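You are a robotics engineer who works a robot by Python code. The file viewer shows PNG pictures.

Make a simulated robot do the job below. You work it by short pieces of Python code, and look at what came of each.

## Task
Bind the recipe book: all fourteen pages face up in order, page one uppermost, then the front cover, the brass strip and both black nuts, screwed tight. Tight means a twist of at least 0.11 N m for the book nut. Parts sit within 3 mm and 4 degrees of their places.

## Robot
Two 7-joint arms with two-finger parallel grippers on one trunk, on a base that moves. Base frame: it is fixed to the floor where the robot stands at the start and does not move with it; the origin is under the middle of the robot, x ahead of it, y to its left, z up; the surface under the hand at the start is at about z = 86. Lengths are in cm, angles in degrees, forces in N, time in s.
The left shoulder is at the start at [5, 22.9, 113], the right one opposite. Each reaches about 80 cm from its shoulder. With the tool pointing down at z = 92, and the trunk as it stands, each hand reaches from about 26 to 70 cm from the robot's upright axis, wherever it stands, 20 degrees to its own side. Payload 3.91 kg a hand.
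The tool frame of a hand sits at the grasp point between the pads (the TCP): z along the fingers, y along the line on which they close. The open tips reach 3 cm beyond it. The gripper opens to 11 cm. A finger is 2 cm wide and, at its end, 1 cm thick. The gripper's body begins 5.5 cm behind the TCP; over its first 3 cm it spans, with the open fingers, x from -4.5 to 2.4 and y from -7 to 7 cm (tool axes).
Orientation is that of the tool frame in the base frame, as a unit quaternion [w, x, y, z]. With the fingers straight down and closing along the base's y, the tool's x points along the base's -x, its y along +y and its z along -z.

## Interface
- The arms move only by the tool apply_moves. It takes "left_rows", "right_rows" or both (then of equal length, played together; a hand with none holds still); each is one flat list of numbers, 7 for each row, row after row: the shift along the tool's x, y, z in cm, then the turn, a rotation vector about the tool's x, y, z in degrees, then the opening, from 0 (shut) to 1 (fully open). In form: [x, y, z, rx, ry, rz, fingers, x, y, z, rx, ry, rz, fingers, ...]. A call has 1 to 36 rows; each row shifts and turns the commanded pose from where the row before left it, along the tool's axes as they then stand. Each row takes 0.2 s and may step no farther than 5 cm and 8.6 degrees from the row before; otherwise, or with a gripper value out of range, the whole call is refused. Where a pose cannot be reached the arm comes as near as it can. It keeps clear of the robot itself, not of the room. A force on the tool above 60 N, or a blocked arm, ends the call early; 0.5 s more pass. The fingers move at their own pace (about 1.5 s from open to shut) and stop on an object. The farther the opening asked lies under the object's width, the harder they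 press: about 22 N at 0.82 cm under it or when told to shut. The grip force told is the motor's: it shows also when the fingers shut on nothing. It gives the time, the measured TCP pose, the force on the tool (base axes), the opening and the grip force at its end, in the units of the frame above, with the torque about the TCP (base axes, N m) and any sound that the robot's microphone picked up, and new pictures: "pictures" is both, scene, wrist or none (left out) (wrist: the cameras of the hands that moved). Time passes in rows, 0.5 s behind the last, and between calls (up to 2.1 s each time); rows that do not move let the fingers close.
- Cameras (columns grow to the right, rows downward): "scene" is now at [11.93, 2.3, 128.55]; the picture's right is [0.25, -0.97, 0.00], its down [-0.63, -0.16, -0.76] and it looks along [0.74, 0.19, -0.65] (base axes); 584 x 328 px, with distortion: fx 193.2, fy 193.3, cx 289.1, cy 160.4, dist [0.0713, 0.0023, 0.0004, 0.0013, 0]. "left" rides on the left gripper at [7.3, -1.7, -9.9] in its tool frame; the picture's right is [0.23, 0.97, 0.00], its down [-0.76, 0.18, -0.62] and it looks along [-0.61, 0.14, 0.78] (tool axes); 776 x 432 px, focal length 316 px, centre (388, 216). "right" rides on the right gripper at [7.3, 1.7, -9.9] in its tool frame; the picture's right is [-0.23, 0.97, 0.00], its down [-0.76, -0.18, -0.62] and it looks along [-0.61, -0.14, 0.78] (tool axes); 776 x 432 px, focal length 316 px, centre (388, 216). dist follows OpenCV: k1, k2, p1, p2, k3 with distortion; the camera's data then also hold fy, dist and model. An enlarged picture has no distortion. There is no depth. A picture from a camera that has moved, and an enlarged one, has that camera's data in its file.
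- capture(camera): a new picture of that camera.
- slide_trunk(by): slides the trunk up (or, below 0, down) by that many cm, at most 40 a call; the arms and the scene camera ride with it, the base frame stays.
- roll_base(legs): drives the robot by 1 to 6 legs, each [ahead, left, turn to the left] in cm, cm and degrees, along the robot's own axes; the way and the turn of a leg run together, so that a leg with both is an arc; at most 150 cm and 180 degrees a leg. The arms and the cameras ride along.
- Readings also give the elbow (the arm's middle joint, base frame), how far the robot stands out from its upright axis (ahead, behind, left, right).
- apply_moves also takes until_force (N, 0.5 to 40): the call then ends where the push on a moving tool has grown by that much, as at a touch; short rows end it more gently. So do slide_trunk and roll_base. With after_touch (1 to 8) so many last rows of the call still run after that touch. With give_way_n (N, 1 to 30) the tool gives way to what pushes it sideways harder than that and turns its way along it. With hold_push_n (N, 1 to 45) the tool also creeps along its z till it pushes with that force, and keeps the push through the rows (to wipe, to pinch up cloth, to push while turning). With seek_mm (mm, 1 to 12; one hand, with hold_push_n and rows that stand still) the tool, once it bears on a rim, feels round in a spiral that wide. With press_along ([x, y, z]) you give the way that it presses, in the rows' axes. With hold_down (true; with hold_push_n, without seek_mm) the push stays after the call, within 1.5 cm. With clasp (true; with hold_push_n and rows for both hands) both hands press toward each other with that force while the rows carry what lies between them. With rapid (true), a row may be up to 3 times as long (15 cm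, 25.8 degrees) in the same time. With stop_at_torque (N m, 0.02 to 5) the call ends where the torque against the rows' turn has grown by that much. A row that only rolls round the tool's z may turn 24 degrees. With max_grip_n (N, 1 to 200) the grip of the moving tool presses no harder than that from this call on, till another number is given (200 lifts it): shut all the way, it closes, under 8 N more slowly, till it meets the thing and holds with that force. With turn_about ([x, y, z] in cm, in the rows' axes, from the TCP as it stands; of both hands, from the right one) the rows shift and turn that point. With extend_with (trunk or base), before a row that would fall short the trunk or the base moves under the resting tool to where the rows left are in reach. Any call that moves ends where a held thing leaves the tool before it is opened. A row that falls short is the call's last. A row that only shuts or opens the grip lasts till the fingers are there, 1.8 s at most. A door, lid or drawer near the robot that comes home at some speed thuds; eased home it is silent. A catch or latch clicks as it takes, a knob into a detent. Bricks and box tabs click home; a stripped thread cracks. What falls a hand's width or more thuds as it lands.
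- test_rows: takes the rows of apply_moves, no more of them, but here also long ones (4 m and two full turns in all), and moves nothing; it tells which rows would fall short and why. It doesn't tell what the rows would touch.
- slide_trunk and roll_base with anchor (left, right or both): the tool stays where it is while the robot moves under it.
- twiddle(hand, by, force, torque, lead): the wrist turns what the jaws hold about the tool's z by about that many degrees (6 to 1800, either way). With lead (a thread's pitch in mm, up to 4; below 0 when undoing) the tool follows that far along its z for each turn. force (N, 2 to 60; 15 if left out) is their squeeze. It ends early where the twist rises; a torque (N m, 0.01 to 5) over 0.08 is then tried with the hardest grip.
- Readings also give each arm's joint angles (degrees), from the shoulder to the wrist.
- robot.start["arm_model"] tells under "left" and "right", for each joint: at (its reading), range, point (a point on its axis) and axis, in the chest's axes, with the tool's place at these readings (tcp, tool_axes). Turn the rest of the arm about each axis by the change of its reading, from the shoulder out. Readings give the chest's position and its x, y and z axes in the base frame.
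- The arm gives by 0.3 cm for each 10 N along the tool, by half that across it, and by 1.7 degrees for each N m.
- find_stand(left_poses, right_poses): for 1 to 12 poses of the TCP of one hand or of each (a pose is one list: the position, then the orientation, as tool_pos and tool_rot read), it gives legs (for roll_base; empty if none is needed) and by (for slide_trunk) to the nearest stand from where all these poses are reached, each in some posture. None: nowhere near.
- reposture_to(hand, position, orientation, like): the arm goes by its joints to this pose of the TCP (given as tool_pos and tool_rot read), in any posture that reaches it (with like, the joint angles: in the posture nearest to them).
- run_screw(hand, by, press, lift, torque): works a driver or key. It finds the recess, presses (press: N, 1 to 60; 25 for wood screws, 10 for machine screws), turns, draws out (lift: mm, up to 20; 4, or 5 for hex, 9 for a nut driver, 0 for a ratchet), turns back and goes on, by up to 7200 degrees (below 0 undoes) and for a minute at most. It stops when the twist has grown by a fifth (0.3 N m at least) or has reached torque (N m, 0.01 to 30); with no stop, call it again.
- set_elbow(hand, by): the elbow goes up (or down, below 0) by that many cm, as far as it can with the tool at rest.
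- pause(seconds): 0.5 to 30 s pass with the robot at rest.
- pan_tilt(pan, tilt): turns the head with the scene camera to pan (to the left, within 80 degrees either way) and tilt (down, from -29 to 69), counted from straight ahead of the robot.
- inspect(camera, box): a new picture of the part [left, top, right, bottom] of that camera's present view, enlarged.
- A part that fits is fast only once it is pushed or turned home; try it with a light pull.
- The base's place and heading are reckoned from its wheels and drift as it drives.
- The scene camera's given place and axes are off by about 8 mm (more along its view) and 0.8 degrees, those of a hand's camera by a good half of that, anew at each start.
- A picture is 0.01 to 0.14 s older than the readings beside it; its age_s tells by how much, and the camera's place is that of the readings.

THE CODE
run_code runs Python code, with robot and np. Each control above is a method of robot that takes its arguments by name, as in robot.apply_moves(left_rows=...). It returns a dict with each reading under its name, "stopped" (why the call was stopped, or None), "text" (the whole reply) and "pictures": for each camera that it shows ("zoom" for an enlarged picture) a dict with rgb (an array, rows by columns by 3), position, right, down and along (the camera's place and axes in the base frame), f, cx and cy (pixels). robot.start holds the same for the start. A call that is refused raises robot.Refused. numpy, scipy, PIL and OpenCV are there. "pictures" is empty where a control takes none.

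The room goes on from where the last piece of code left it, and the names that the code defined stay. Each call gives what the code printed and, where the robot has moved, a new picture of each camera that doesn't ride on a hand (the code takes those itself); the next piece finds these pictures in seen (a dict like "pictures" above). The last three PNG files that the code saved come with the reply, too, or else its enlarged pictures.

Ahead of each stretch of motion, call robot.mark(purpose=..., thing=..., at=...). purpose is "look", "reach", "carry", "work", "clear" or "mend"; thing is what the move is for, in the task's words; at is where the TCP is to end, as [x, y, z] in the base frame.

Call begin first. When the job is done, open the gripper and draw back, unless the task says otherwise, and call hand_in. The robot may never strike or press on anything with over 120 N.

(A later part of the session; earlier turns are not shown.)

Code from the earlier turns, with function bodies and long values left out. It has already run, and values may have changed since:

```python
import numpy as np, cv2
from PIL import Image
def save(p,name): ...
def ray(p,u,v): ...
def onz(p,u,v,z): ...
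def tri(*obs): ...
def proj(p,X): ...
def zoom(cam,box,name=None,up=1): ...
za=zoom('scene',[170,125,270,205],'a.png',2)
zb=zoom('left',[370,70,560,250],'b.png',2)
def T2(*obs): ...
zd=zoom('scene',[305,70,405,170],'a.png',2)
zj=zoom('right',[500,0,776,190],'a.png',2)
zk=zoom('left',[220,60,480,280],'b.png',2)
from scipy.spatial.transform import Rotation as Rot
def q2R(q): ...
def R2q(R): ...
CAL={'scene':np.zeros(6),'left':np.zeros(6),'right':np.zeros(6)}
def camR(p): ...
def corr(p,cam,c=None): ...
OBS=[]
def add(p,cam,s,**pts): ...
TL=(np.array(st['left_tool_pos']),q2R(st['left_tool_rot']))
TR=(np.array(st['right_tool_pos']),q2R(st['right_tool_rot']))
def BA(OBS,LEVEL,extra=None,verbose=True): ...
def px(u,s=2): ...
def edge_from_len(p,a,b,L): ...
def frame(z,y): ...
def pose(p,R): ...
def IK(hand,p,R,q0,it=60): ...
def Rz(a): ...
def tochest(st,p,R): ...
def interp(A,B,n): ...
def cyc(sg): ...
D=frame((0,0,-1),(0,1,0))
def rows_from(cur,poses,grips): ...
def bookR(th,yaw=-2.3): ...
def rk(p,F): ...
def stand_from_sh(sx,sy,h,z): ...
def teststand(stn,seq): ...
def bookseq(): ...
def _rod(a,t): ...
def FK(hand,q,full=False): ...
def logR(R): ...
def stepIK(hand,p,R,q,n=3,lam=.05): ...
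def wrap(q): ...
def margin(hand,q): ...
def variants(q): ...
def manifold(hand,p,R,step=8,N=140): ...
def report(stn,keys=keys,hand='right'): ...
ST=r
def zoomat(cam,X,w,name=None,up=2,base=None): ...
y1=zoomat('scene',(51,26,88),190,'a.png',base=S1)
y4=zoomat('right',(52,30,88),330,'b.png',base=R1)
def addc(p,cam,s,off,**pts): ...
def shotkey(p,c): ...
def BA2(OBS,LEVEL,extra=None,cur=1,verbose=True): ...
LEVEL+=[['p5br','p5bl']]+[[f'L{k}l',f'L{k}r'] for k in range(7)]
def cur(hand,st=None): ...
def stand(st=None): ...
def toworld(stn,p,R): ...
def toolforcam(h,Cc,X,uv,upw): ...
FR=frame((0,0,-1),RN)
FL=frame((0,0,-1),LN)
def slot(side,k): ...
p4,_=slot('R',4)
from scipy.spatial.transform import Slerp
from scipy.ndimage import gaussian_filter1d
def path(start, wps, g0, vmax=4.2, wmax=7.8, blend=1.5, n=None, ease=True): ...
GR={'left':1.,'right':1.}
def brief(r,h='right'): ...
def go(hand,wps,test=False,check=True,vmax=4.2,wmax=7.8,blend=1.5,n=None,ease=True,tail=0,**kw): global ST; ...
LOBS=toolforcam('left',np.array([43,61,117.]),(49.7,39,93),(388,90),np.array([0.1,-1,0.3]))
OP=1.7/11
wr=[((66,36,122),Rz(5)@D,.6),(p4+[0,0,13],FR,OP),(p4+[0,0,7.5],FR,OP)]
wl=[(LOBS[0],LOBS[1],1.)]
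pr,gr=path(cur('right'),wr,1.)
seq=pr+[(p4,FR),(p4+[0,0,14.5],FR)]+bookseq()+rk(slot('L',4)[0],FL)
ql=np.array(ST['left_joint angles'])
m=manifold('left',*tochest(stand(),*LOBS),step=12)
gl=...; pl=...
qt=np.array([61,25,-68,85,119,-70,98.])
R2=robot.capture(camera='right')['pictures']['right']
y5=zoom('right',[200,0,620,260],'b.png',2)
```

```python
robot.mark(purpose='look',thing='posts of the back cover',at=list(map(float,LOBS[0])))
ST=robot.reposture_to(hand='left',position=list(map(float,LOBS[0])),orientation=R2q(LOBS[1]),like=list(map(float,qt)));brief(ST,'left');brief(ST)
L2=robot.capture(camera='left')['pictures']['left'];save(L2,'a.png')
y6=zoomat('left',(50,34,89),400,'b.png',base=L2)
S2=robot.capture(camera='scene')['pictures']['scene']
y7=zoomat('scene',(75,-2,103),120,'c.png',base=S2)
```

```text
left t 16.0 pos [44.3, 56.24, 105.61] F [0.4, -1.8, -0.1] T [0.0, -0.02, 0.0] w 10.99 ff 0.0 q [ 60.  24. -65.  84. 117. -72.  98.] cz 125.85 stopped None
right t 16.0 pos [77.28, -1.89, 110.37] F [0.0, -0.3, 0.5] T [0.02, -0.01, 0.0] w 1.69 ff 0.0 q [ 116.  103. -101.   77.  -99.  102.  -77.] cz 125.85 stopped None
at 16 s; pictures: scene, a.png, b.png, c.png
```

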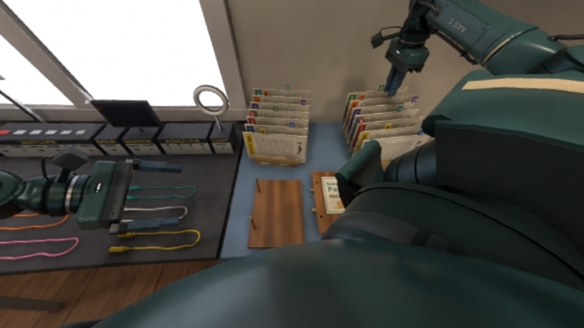

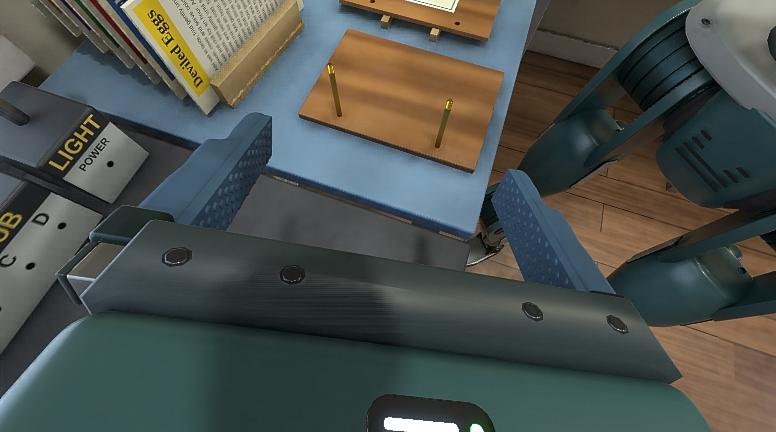

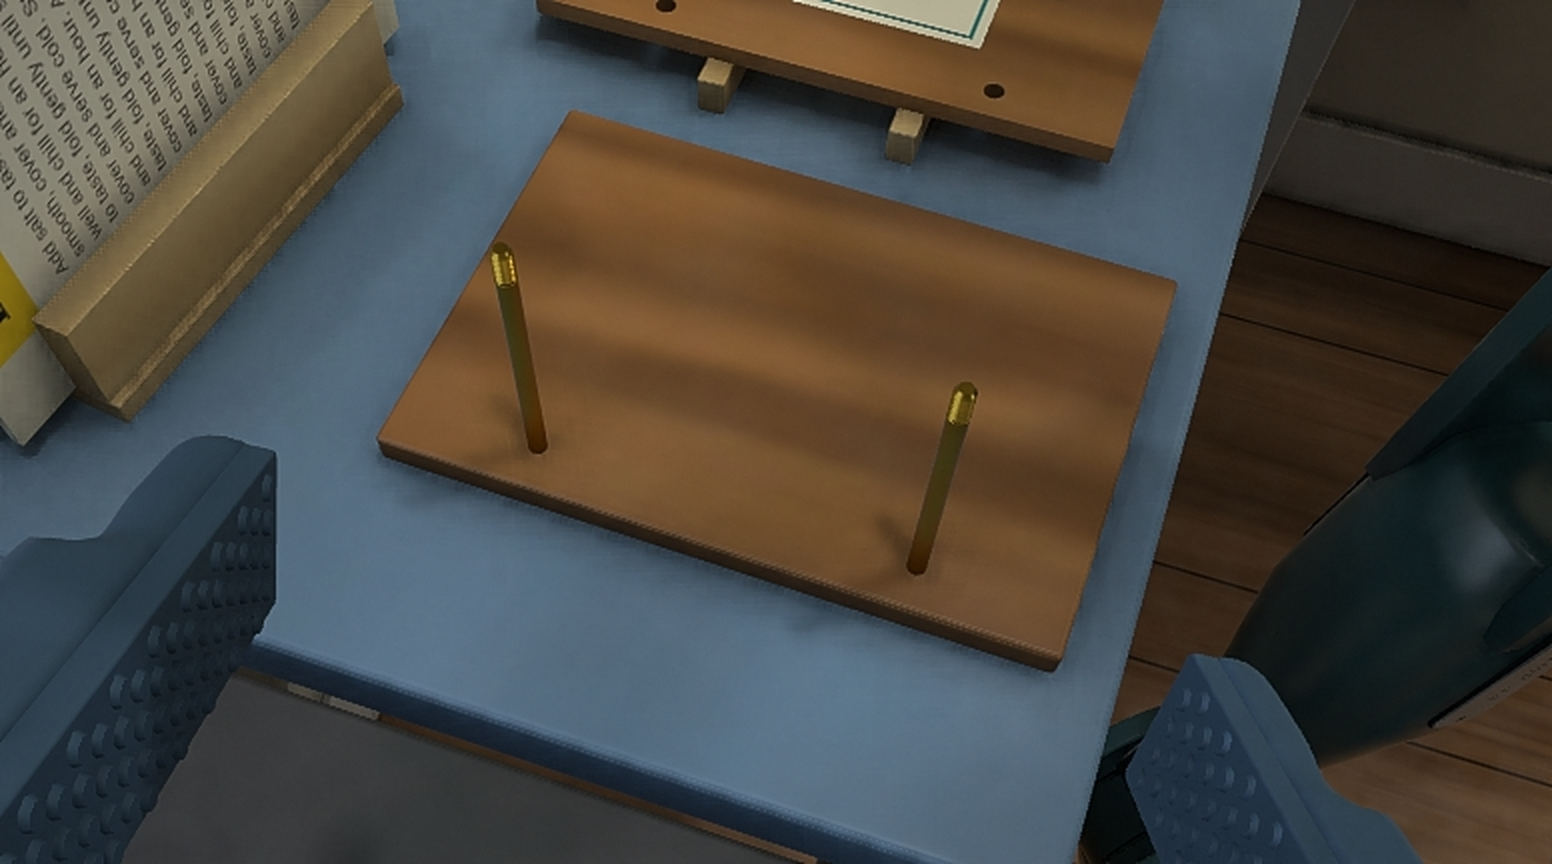

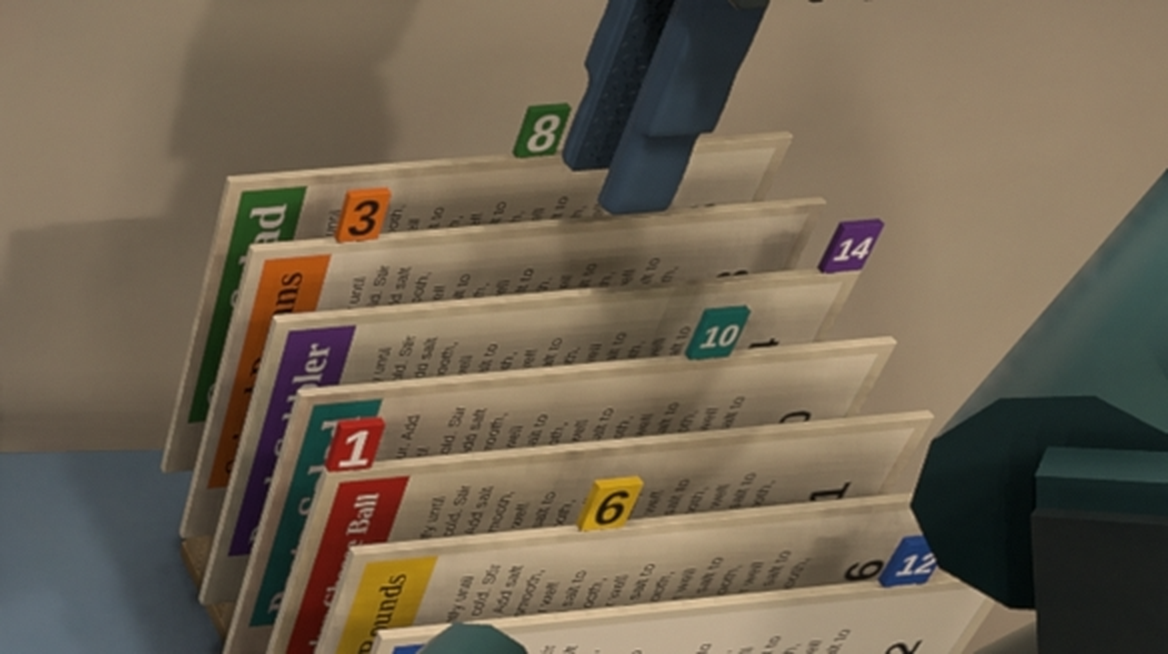

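```python
n0=len(OBS)
add(y6,'left',2,pft=(501,248),pnt=(966,388),bfl=(377,438),bnl=(1059,658),bnr=(1176,283),bfr=(573,111),fhn=(994,91),fhf=(666,5),fnl=(1112,149),lab_nl=(982,47),p5bl=(24,445))
add(y7,'scene',2,R6l=(228,178),R6r=(792,133),R5l=(250,247),R5r=(826,200),R4l=(274,317),R3l=(298,392),R3r=(896,339),R2r=(933,413),R1l=(350,548),R0l=(376,632),t6=(619,478),t8=(550,105))
add(y5,'right',2,R0r=(400,833),R3r=(717,849),t6=(234,415),t8=(1182,500),n2=(223,768),shf=(113,621))
add(R2,'right',1,n1=(16,41),shn=(109,177))
for o in OBS[n0:]: o[0]['ses']=1
add(zd,'scene',2,R0l=(355,321),R0r=(838,354),R1l=(360,273),R1r=(829,303),R2r=(820,255),R3l=(368,186),R3r=(812,209),R4l=(372,146),R5l=(377,106),R6l=(380,68),R6r=(791,87),t6=(544,248),t8=(602,42))
LEVEL+=[[f'R{k}l',f'R{k}r'] for k in range(7)]
C,P,DR,NN=BA2(OBS,LEVEL)
for n in P:
    if n[0] in 'RLpbf': print(n,P[n])
print(np.linalg.norm(P['pnt']-P['pft']),np.linalg.norm(P['fhn']-P['fhf']),np.linalg.norm(P['L0l']-P['L0r']),np.linalg.norm(P['R3l']-P['R3r']))
CAL.update(C)
p,R=cur('right')
for x in [(1,-.85,3),(1,.85,3)]: print(proj(corr(y5,'right'),p+R@np.array(x))*2)
for nm,pp,T,pts in [('left',zk,TL,[(1,-5.5,3),(-1,-5.5,3),(1,5.5,3),(-1,5.5,3)]),('right',zj,TR,[(1,5.5,3),(-1,5.5,3)])]:
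    print(nm,[ (proj(corr(pp,nm),T[0]+T[1]@np.array(x))*2).round() for x in pts])
for x in [(1,-.85,3),(-1,-.85,3),(1,.85,3),(-1,.85,3)]: print(proj(corr(y7,'scene'),p+R@np.array(x))*2)
```

```text
{'scene': array([ 0.18,  0.24,  0.09, -0.46, -0.65,  0.5 ]), 'left': array([-0.15,  0.28, -0.21, -0.51, -0.33, -0.16]), 'right': array([-0.36,  0.21,  0.27,  0.51, -0.37, -0.37])} 
drift {0: array([-0.31,  0.18,  0.2 ])} rms 0.5356320944292617
L0l [70.76 44.7  99.25]
L0r [67.61 23.91 99.25]
L1l [ 73.71  44.23 100.14]
L1r [ 70.56  23.46 100.15]
L2r [ 73.57  22.99 101.03]
L3r [ 76.51  22.57 101.94]
L4r [ 79.48  22.12 102.85]
L6l [ 88.65  41.94 104.58]
L6r [ 85.54  21.22 104.59]
R0l [64.83  7.21 99.28]
R0r [ 66.65 -13.72  99.3 ]
R1l [ 67.86   7.43 100.12]
R2r [ 72.56 -13.12 101.1 ]
R3l [ 73.71   8.01 101.93]
R3r [ 75.62 -12.89 101.94]
R4l [ 76.82   8.25 102.76]
R5l [ 79.84   8.52 103.63]
R6l [ 82.74   8.81 104.6 ]
R6r [ 84.59 -12.07 104.6 ]
bfl [60.53 41.02 86.6 ]
bfr [59.97 25.98 86.6 ]
bnl [39.18 41.78 86.61]
bnr [38.67 26.75 86.59]
ffl [62.71 22.15 87.46]
ffr [62.36  9.41 87.47]
fhf [58.23 21.06 87.46]
fhn [46.26 21.38 87.47]
fnl [41.8  22.65 87.44]
fnr [41.51  9.93 87.45]
p12bl [64.59  7.14 86.47]
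p12br [ 66.48 -13.72  86.47]
p5bl [70.65 44.63 86.46]
p5br [67.42 23.94 86.46]
pft [55.76 39.72 94.02]
pnt [43.79 40.18 94.02]
11.982085656479263 11.97633774505043 21.02848902396384 20.990274247144555
[655.1  507.43]
[779.1  481.38]
left [array([466., 225.]), array([465., 385.]), array([1400.,  431.]), array([1329.,  560.])]
right [array([390., 538.]), array([385., 730.])]
[594.95 192.88]
[654.47 188.06]
[571.81 165.5 ]
[630.31 160.83]
at 16 s; pictures: none, as the robot has not moved
```

```python
def yawv(a): return np.array([np.cos(np.radians(a)),np.sin(np.radians(a)),0])
RN=yawv(5.1);LN=yawv(-8.6);FR=frame((0,0,-1),RN);FL=frame((0,0,-1),LN)
def slot(side,k):
    if side=='R': return np.array([65.74,-3.25,99.27])+RN*(3*k+.14)+[0,0,.888*k],FR
    return np.array([69.18,34.3,99.25])+LN*(3*k+.14)+[0,0,.888*k],FL
WHERE={12:('R',0),6:('R',1),1:('R',2),10:('R',3),14:('R',4),3:('R',5),8:('R',6),5:('L',0),11:('L',1),2:('L',2),7:('L',3),13:('L',4),4:('L',5),9:('L',6)}
p4,_=slot('R',4)
for uv in [(655,3),(712,260),(758,460)]: print(FR.T@(onz(corr(y5,'right'),px(uv[0]),px(uv[1]),p4[2])-p4))
robot.mark(purpose='reach',thing='page 14',at=list(map(float,p4)))
go('right',[(p4+[0,0,4.2],FR,OP),(p4,FR,OP)],vmax=2.5)
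def grip(hand,g,hold=0,**kw):
    global ST
    ST=robot.apply_moves(**{hand+'_rows':[0,0,0,0,0,0,g]*(1+hold)},**kw);GR[hand]=g;brief(ST,hand);return ST
grip('right',0.)
R3=robot.capture(camera='right')['pictures']['right'];save(R3,'a.png')
y8=zoomat('scene',(75,-2,103),120,'c.png',base=S2)
```

```text
[ 6.54 -0.18  0.  ]
[ 3.1  -0.16  0.  ]
[-0.35 -0.12  0.  ]
right t 17.4 pos [77.87, -2.11, 102.91] F [0.1, -0.2, -0.8] T [0.02, 0.02, 0.01] w 1.69 ff 0.1 q [ 113.  102. -113.   74.  -94.   88.  -78.] cz 125.89 stopped None
   > right joints allow a turn about the tool's z of: [250.0, -90.0]
right t 18.1 pos [77.85, -2.11, 102.88] F [-0.6, 0.2, 0.5] T [0.01, 0.06, 0.11] w 0.35 ff 22.5 q [ 113.  102. -113.   74.  -94.   88.  -78.] cz 125.89 stopped None
   > right joints allow a turn about the tool's z of: [250.0, -90.0]
at 18 s; pictures: scene, a.png, c.png
```

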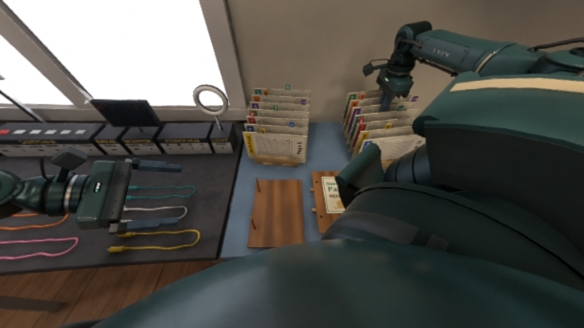

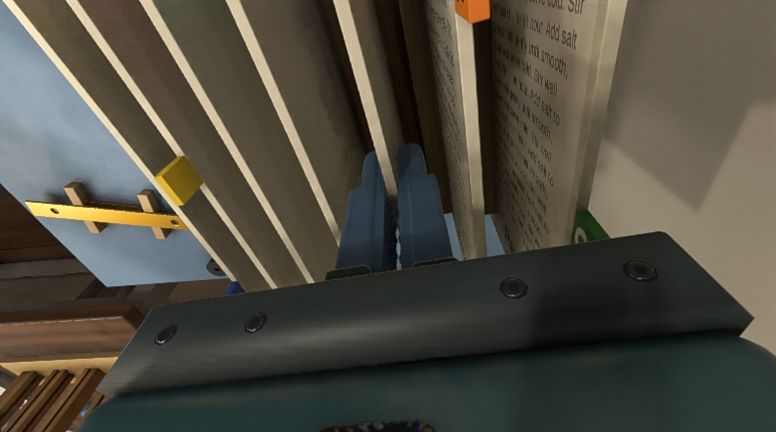

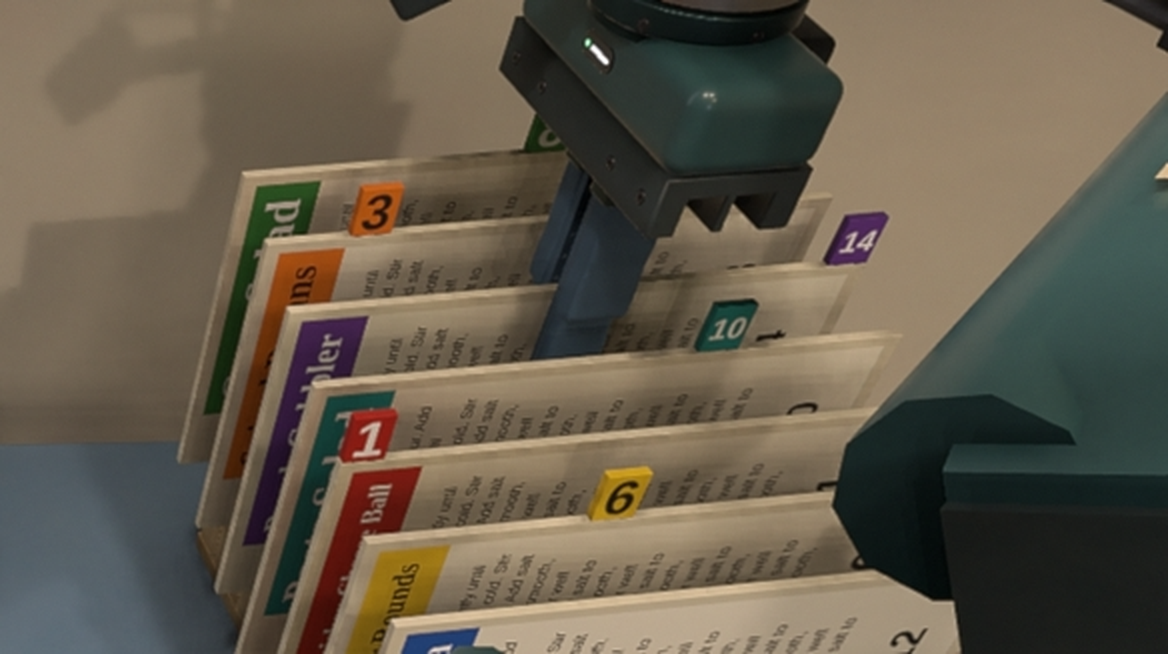

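```python
from scipy.spatial import cKDTree
def boxpts(lo,hi,d=.7):
    ax=[np.linspace(l,h,max(2,int((h-l)/d)+1)) for l,h in zip(lo,hi)]
    G=np.stack(np.meshgrid(*ax,indexing='ij'),-1).reshape(-1,3)
    m=np.zeros(len(G),bool)
    for i in range(3): m|=np.isclose(G[:,i],lo[i])|np.isclose(G[:,i],hi[i])
    return G[m]
PAGE=boxpts((-10.5,-.15,0),(10.5,.15,12.8))
HAND=np.vstack([boxpts((-1,-2.4,-5.5),(1,2.4,3)),boxpts((-3,-5.8,-8.5),(2.4,5.8,-5.5)),boxpts((-4.5,-6,-12.5),(2.4,6,-8.5)),boxpts((5,-1.5,-13),(10,5,-8)),boxpts((-4,-4,-24),(4,4,-12.5))])
LEFTP=set(WHERE)
POST=np.array([P['pnt'],P['pft']])
def obstacles(skip=()):
    O={}
    for n in LEFTP:
        if n in skip: continue
        p,F=slot(*WHERE[n]);tx=10.5-.75-(n-1)*1.5
        O[f'p{n}']=p+np.vstack([PAGE,boxpts((tx-.7,-.15,-1.5),(tx+.7,.15,0))])@F.T
    for s in 'LR':
        O['rack'+s]=np.vstack([slot(s,k)[0]+boxpts((-8,-1.5,9.6),(8,1.5,13.4))@slot(s,k)[1].T for k in range(7)])
    O['posts']=np.vstack([p-np.outer(np.linspace(0,7.4,15),[0,0,1]) for p in POST])
    O['cover']=boxpts((41.5,9.4,87),(62.7,22.7,87.5))
    O['ring']=boxpts((73,48.3,86),(80,58,114),1.5)
    O['wall']=boxpts((96,-20,86),(96.1,50,140),1.5)
    pl,Rl=cur('left');O['left']=pl+np.vstack([HAND,boxpts((-1,-7,-5.5),(1,7,3))])@Rl.T
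    return O
def clearance(poses,page=True,skip=(),sub=3,ign=()):
    O=obstacles(skip);T={k:cKDTree(v) for k,v in O.items() if k not in ign};res={}
    fine=[]
    for a,b in zip(poses[:-1],poses[1:]): fine+=interp(a,b,sub)
    for i,(p,R) in enumerate(fine):
        for nm,S in (('hand',HAND),('page',PAGE))[:2 if page else 1]:
            X=p+S@R.T
            for k,t in T.items():
                d=t.query(X,distance_upper_bound=4)[0].min()
                if d<res.get((nm,k),(4,))[0]: res[(nm,k)]=(round(float(d),1),round(i/sub+.3,1))
    return res
HOLE=np.array([0,0,11.6])   # middle between the holes, in the tool frame
def bookpose(h,th,hole=None,mid=None,yaw=None):
    hole=HOLE if hole is None else hole
    mid=POST.mean(0) if mid is None else mid
    d=POST[1]-POST[0];yaw=np.degrees(np.arctan2(d[1],d[0])) if yaw is None else yaw
    R=bookR(th,yaw);return np.array([mid[0],mid[1],h])-R@hole,R
def carry_wps(n,H):
    p,F=cur('right');side,k=WHERE[n]
    up=p+[0,0,15.5 if k>0 else 8]
    R=interp((up,F),H,4)
    if side=='R':
        return [(up,F,0),((up+H[0])/2+[-1,-3,6],R[1][1],0),(H[0]+[0,0,4],H[1],0),(H[0],H[1],0)]
    return [(up,F,0),((up+H[0])/2+[-1,-3,7],R[1][1],0),(H[0]+[0,0,4],H[1],0),(H[0],H[1],0)]
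H=bookpose(95.2,10);print(H[0])
w=carry_wps(14,H);ps=go('right',w,test=True)
print(clearance([cur('right')]+ps,skip=(14,)))
for p,R in ps: print(p,p+R@HOLE)
```

```text
[49.34 28.53 97.21]
21 every row is in reach
{('hand', 'p1'): (3.5, 0.6), ('hand', 'p3'): (0.5, 0.3), ('hand', 'p8'): (2.9, 0.3), ('hand', 'p10'): (0.5, 1.0), ('page', 'p3'): (2.7, 1.3), ('page', 'p10'): (1.0, 5.3), ('page', 'rackR'): (0.3, 0.3), ('page', 'p1'): (2.1, 7.0), ('page', 'p6'): (1.5, 7.3), ('page', 'p12'): (2.7, 8.0), ('page', 'posts'): (1.1, 21.0)}
[ 77.85  -2.11 104.97] [77.78 -2.11 93.37]
[ 77.85  -2.11 109.15] [77.78 -2.11 97.55]
[ 77.82  -2.08 113.24] [ 77.73  -2.07 101.64]
[ 77.44  -1.78 116.51] [ 77.19  -1.61 104.92]
[ 76.16  -0.75 117.63] [ 75.4   -0.04 106.08]
[ 74.28   0.77 117.3 ] [ 72.83   2.33 105.9 ]
[ 72.3    2.38 116.71] [ 70.21   4.88 105.58]
[ 70.31   3.98 116.11] [ 67.69   7.46 105.36]
[ 68.32   5.59 115.52] [ 65.29  10.05 105.25]
[ 66.33   7.2  114.92] [ 63.02  12.64 105.22]
[ 64.35   8.84 114.27] [ 60.89  15.24 105.24]
[ 62.44  10.7  113.34] [ 58.97  18.01 105.03]
[ 60.66  12.92 111.93] [ 57.31  21.09 104.41]
[ 58.92  15.29 110.31] [ 55.83  24.25 103.62]
[ 57.19  17.68 108.67] [ 54.49  27.33 102.84]
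[ 55.46  20.07 107.03] [ 53.27  30.32 102.07]
[ 53.73  22.46 105.39] [ 52.16  33.2  101.29]
[ 52.02  24.83 103.73] [ 51.16  35.93 100.48]
[ 50.46  26.99 101.84] [50.33 38.31 99.32]
[49.54 28.25 99.  ] [49.87 39.65 96.9 ]
[49.34 28.53 97.21] [49.77 39.95 95.2 ]
at 18 s; pictures: scene
```

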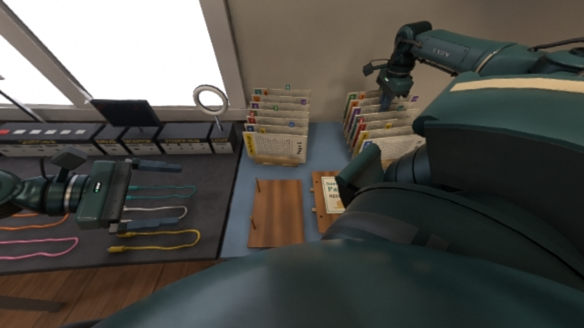

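```python
def carry_wps(n,H,up=17.,mid=7.5):
    p,F=cur('right');side,k=WHERE[n]
    u=p+[0,0,up]
    R=interp((u,F),H,4)
    return [(u,F,0),((u+H[0])/2+[-1,-3,mid],R[1][1],0),(H[0]+[0,0,4],H[1],0),(H[0],H[1],0)]
w=carry_wps(14,H);ps=go('right',w,test=True)
print(clearance([cur('right')]+ps,skip=(14,)))
robot.mark(purpose='carry',thing='page 14',at=list(map(float,H[0])))
go('right',w,tail=1);LEFTP.discard(14)
L3=robot.capture(camera='left')['pictures']['left'];S3=robot.capture(camera='scene')['pictures']['scene'];R4=robot.capture(camera='right')['pictures']['right']
y9=zoomat('left',(50,38,95),300,'a.png',base=L3)
y10=zoomat('scene',(50,35,95),160,'b.png',base=S3)
Image.fromarray(R4['rgb']).resize((1552,864),Image.LANCZOS).save('c.png')
```

```text
22 every row is in reach
{('hand', 'p1'): (3.5, 0.6), ('hand', 'p3'): (0.5, 0.3), ('hand', 'p8'): (2.9, 0.3), ('hand', 'p10'): (0.5, 1.0), ('page', 'p3'): (2.7, 1.0), ('page', 'p10'): (2.3, 4.3), ('page', 'rackR'): (0.3, 1.3), ('page', 'p1'): (3.8, 7.6), ('page', 'p6'): (3.1, 8.0), ('page', 'posts'): (1.1, 22.0)}
right t 23.8 pos [49.48, 28.57, 97.39] F [0.1, 0.0, 0.0] T [-0.05, 0.0, 0.0] w 0.35 ff 22.0 q [  81.   96. -148.  125.   52.   41. -100.] cz 126.04 stopped None
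   > right joints allow a turn about the tool's z of: [270.0, -70.0]
at 24 s; pictures: scene, a.png, b.png, c.png
```

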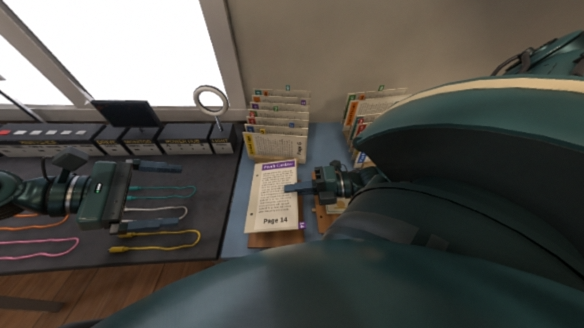

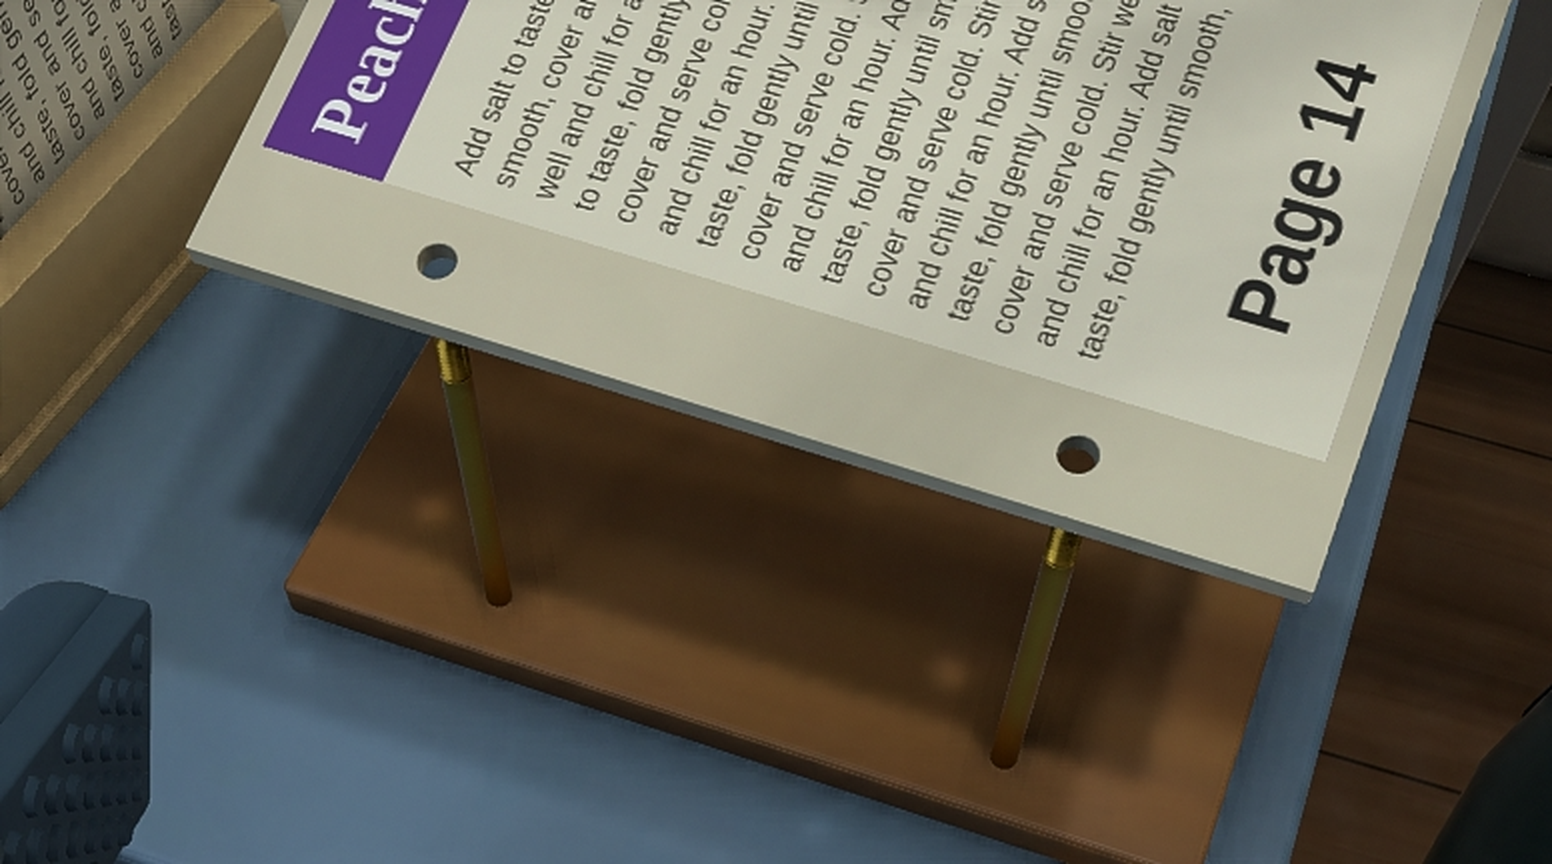

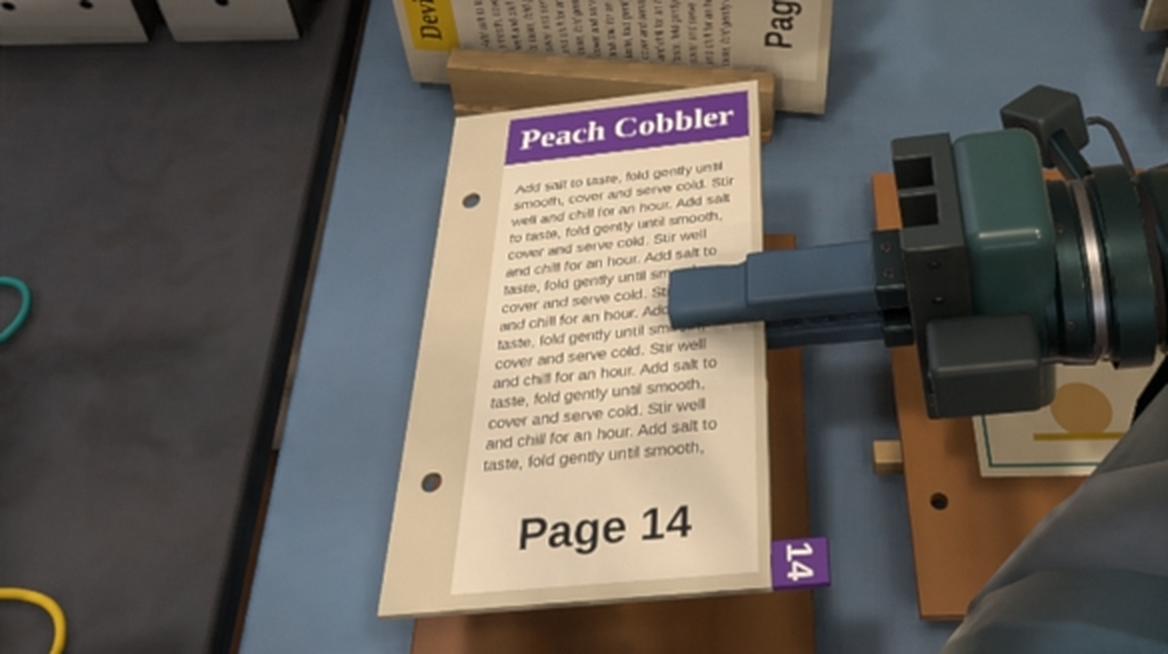

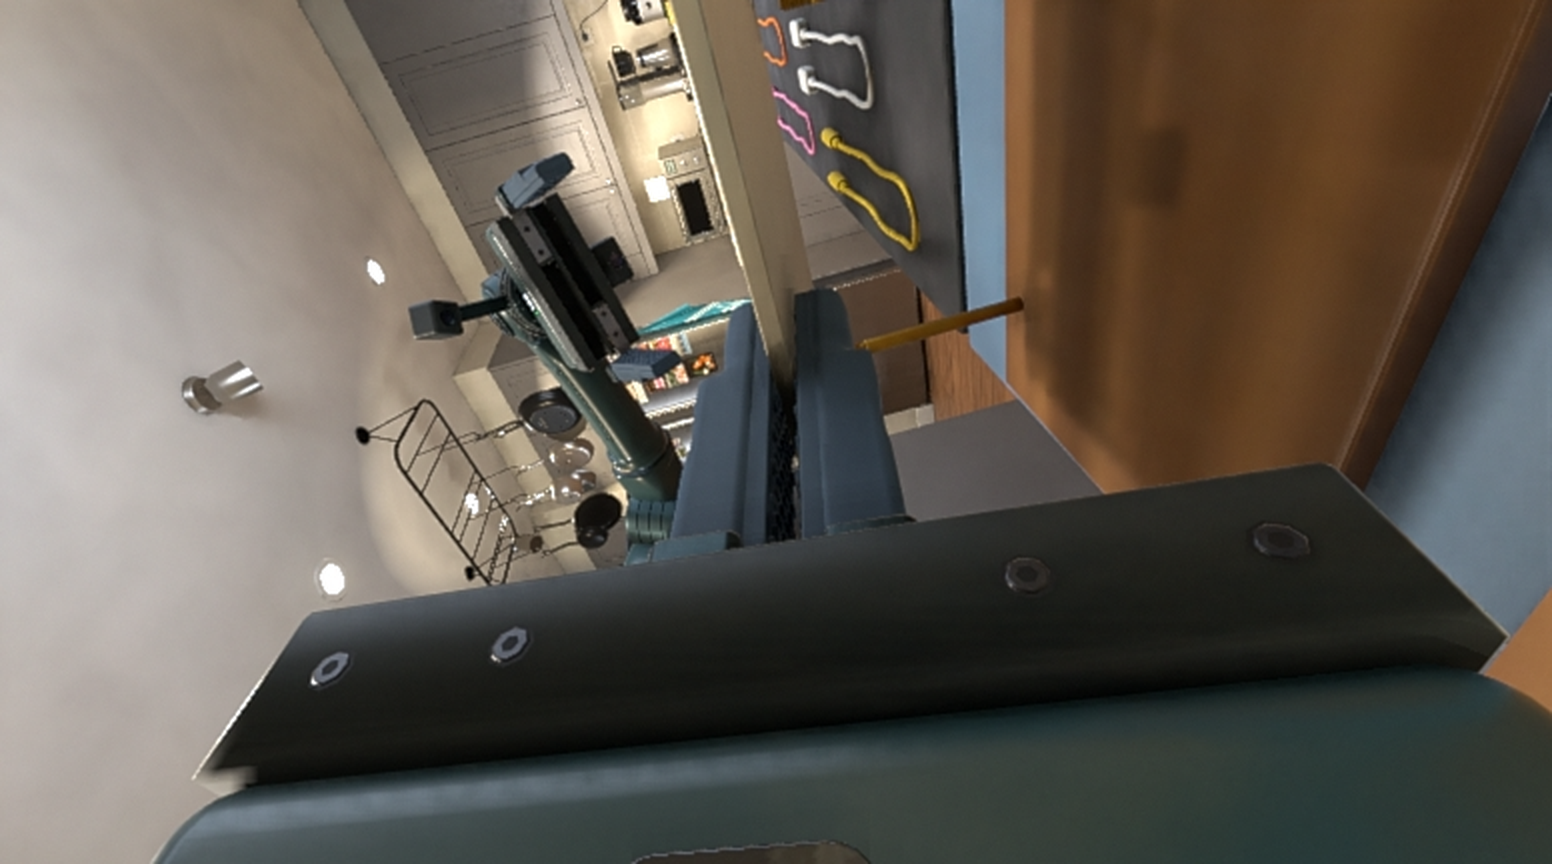

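```python
n0=len(OBS)
add(y9,'left',2,h14f=(437,261),h14n=(1078,454),c14f=(187,246),c14n=(1313,592),bfl=(285,588),pfb=(498,597),pnb=(1004,760),t14a=(264,146),t14b=(384,181),t14c=(1328,462))
add(y10,'scene',2,h14f=(471,200),h14n=(431,482),c14f=(456,117),c14n=(378,613),fhn=(939,501),ffl=(873,174),bfr=(795,235),p5br=(825,112),p5bl=(411,80),fnl=(921,614),lab_nl=(981,476),t14a=(510,121),t14b=(504,165),t14c=(452,594))
add(y6,'left',2,pfb=(537,446),pnb=(917,567))
add(y1,'scene',2,pfb=(307,272),pnb=(279,498))
add(y4,'right',2,pfb=(1091,236))
for o in OBS[n0:]: o[0]['ses']=1
add(za,'scene',2,pfb=(556,237),pnb=(374,433));add(zb,'left',2,pfb=(785,651),pnb=(953,341))
LEVEL[0]+=['pfb','pnb']
C,P,DR,NN=BA2(OBS,LEVEL)
for n in ['pnt','pft','pnb','pfb','h14n','h14f','c14n','c14f','t14a','t14b','t14c','bfl','bnl','bfr','bnr']: print(n,P[n])
print(np.linalg.norm(P['h14n']-P['h14f']),np.linalg.norm(P['c14n']-P['c14f']))
p,R=cur('right')
for n in ['h14n','h14f','c14n','c14f','t14a','t14b','t14c']: print(n,R.T@(P[n]-p))
print(np.degrees(logR(H[1].T@R)))
for k,v in NN.items(): print(k[0],v)
ya=zoomat('left',P['h14f']-[0,0,1],130,'a.png',base=L3)
```

```text
{'scene': array([ 0.14,  0.31,  0.14, -0.4 , -0.62,  0.46]), 'left': array([-0.16,  0.25, -0.17, -0.51, -0.31, -0.2 ]), 'right': array([-0.32,  0.18,  0.27,  0.49, -0.38, -0.39])} 
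drift {0: array([-0.3 ,  0.18,  0.23])} rms 0.5477689706926271
big right p5bl [ 2.51 -1.87]
big right n1 [-1.3   2.67]
pnt [43.78 40.15 93.99]
pft [55.75 39.71 93.99]
pnb [43.8  40.18 86.66]
pfb [55.81 39.74 86.65]
h14n [43.99 39.84 95.22]
h14f [55.94 39.4  95.27]
c14n [39.58 41.17 95.  ]
c14f [60.41 40.39 95.1 ]
t14a [59.85 38.06 95.5 ]
t14b [57.44 38.15 95.52]
t14c [39.94 38.77 95.4 ]
bfl [60.5  41.03 86.61]
bnl [39.17 41.74 86.62]
bfr [59.95 25.98 86.61]
bnr [38.67 26.72 86.61]
11.956995474351581 20.84417608695107
h14n [-5.93  0.16 11.26]
h14f [ 6.03  0.17 11.27]
c14n [-10.38   0.15  12.43]
c14f [10.47  0.15 12.44]
t14a [10.    0.17 10.06]
t14b [ 7.58  0.14 10.06]
t14c [-9.93  0.18 10.02]
[-0.13  0.04 -0.27]
left [ 0.01 -0.01 -0.02 -0.02  0.01 -0.01]
left [-0.    0.01  0.   -0.02 -0.01 -0.02]
left [-0.01 -0.02  0.02  0.01 -0.    0.  ]
left [-0.    0.02 -0.01  0.   -0.01  0.02]
right [ 0.01 -0.    0.03 -0.01 -0.03  0.02]
right [-0.    0.01 -0.03  0.03  0.    0.03]
right [-0.02 -0.    0.01  0.01  0.   -0.09]
scene [-0.   -0.02  0.   -0.01 -0.   -0.04]
scene [ 0.01  0.01 -0.03 -0.01  0.01  0.04]
scene [-0.01  0.    0.02  0.01  0.    0.  ]
scene [-0.01  0.   -0.01  0.01 -0.    0.01]
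scene [ 0.01 -0.    0.01 -0.01 -0.02 -0.  ]
at 24 s; pictures: a.png
```

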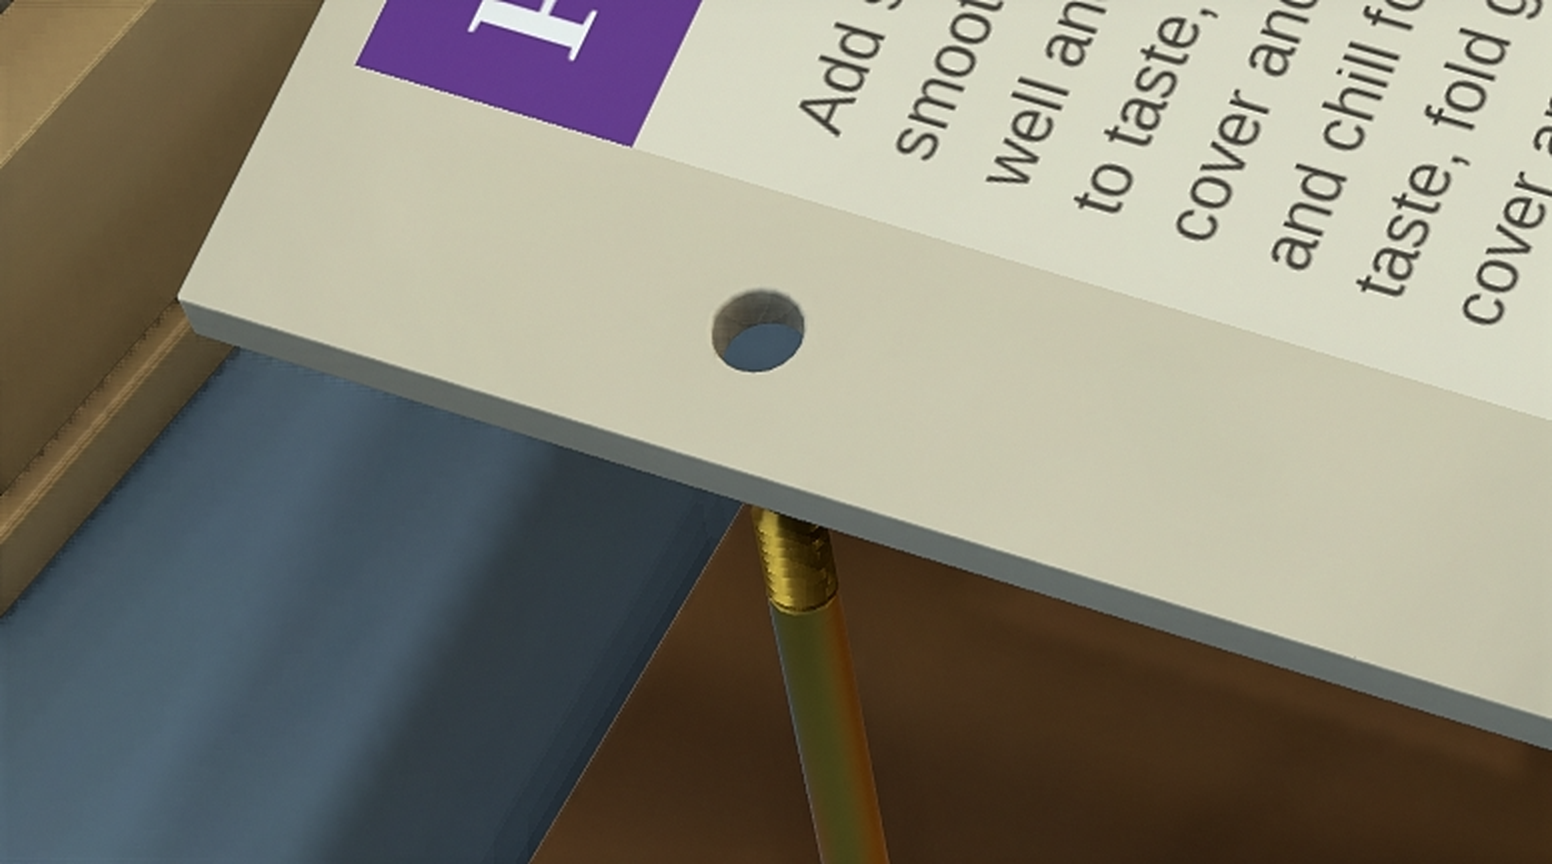

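```python
CAL.update(C);POST=np.array([P['pnt'],P['pft']])
p,R=cur('right');c4=corr(R4,'right')
for uv in [(1330,463),(1507,638),(313,612),(194,778)]:
    o,d=ray(c4,px(uv[0]),px(uv[1]));o=R.T@(o-p);d=R.T@d;print([o+d*(x-o[0])/d[0] for x in (2.0,2.4)])
hm=(P['h14n']+P['h14f'])/2+.15*R[:,1]
dl=POST.mean(0)-hm;dl[2]=0;print(dl)
def release_wps(p,R,stack,w=2.2,back=4.6,th=30):
    yaw=np.degrees(np.arctan2(R[1,0],R[0,0]));R2=bookR(th,yaw);u=Rz(yaw)@[0,1,0]
    F=p+R@[0,w/2,3];F2=np.array([F[0],F[1],stack+1.45])
    p2=F2-R2@[0,w/2,3]
    return [(p2,R2,w/11),(p2-u*back,R2,w/11)]
pl=p+dl;pl[2]=93.1
seq=[(p+dl,R),(pl,R)]+[(a,b) for a,b,g in release_wps(pl,R,86.9)]
print(seq[-2][0],robot.test_rows(right_rows=rows_from((p,R),seq,0))['text'])
robot.mark(purpose='carry',thing='page 14',at=list(map(float,pl)))
go('right',[(p+dl+[0,0,-.4],R,0),(p+dl+[0,0,-2.2],R,0)],vmax=.5,blend=0,ease=False,until_force=3)
y11=zoomat('left',(50,38,94),300,'a.png',base=L3)
```

```text
[array([ 2.  ,  5.7 , -5.13]), array([ 2.4 ,  5.36, -5.5 ])]
[array([ 2.  ,  5.68, -7.06]), array([ 2.4 ,  5.34, -7.28])]
[array([ 2.  , -5.67, -5.09]), array([ 2.4 , -5.12, -5.46])]
[array([ 2.  , -5.72, -7.05]), array([ 2.4 , -5.16, -7.26])]
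[-0.2   0.34  0.  ]
[49.32 29.62 90.8 ] every row is in reach
right t 25.3 pos [49.13, 28.8, 95.03] F [1.0, 0.2, -1.6] T [0.02, -0.01, -0.03] w 0.35 ff 22.0 q [  75.   88. -148.  121.   61.   48. -108.] cz 126.04 stopped None
   > right joints allow a turn about the tool's z of: [280.0, -60.0]
at 25 s; pictures: scene, a.png
```

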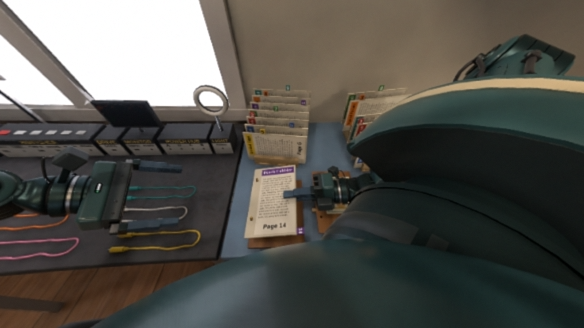

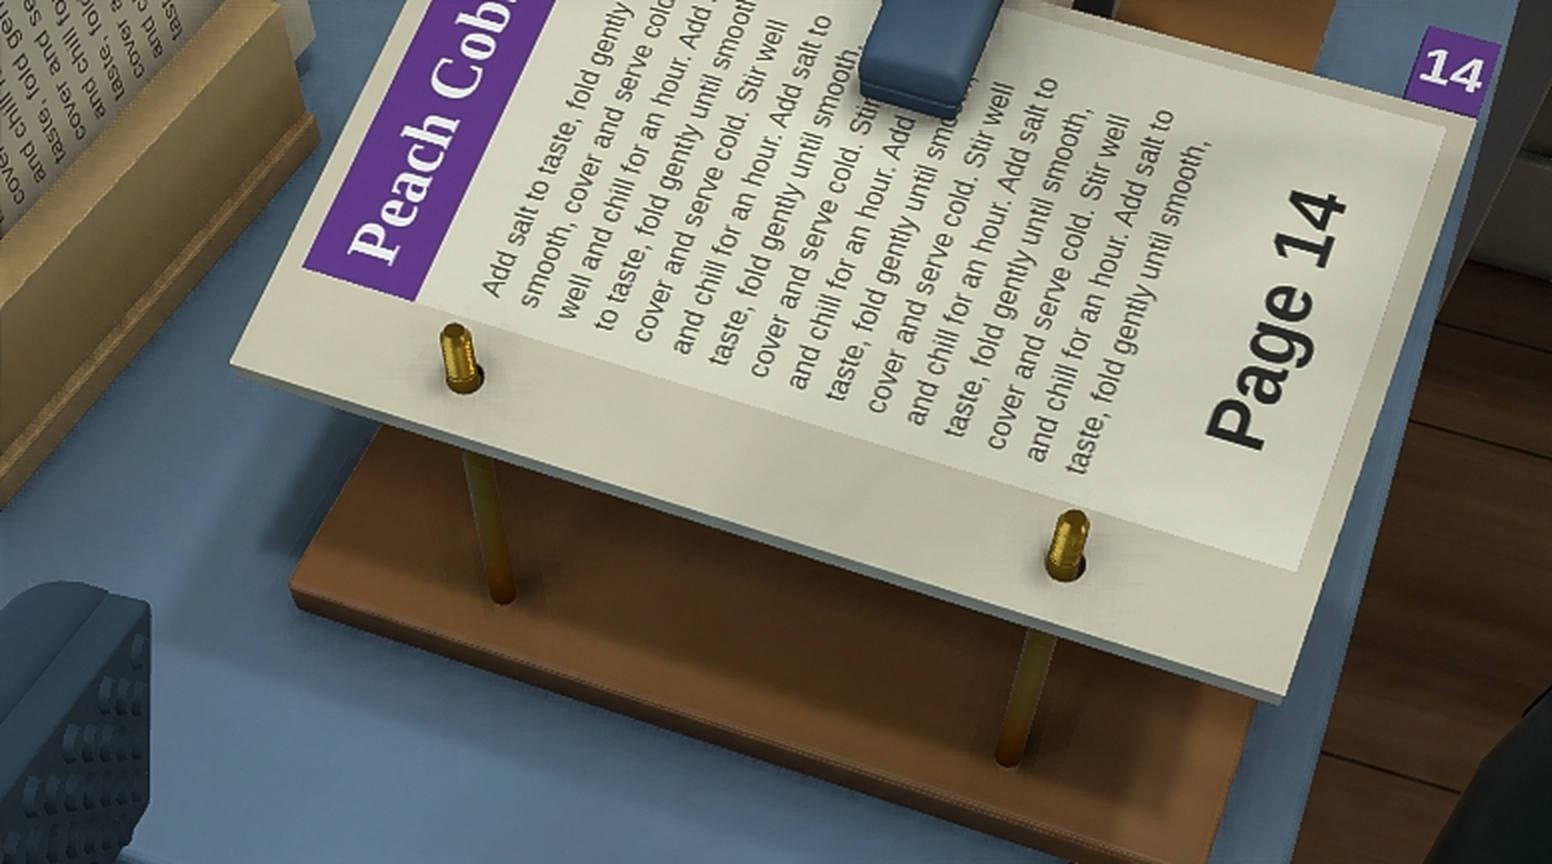

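```python
p,R=cur('right');pl=p.copy();pl[2]=93.0
go('right',[(pl,R,0)],vmax=.7,ease=False,until_force=4)
robot.mark(purpose='clear',thing='page 14',at=[49.2,25,90.8])
grip('right',.2)
y12=zoomat('left',(50,34,90),380,'a.png',base=L3)
p,R=cur('right');w=release_wps(p,R,86.9)
go('right',w,vmax=1.5,wmax=5,blend=1)
y13=zoomat('left',(50,34,90),380,'b.png',base=L3)
y14=zoomat('scene',(50,31,90),160,'c.png',base=S3)
```

```text
right t 26.6 pos [49.13, 28.88, 92.89] F [-0.2, 0.4, -1.0] T [0.03, -0.02, -0.01] w 0.35 ff 22.0 q [  66.   83. -143.  117.   64.   53. -110.] cz 126.0 stopped None
   > right joints allow a turn about the tool's z of: [280.0, -60.0]
right t 27.1 pos [49.13, 28.88, 92.87] F [0.4, 0.6, -0.3] T [0.0, 0.0, 0.02] w 2.27 ff 0.6 q [  66.   83. -143.  117.   64.   53. -110.] cz 126.0 stopped None
   > right joints allow a turn about the tool's z of: [280.0, -60.0]
right t 29.3 pos [48.91, 24.87, 90.91] F [0.7, 1.2, 0.0] T [0.03, -0.01, 0.01] w 2.22 ff 0.0 q [  52.   95. -124.  124.   63.   27. -109.] cz 126.04 stopped None
   > right joints allow a turn about the tool's z of: [280.0, -70.0]
at 29 s; pictures: scene, a.png, b.png, c.png
```

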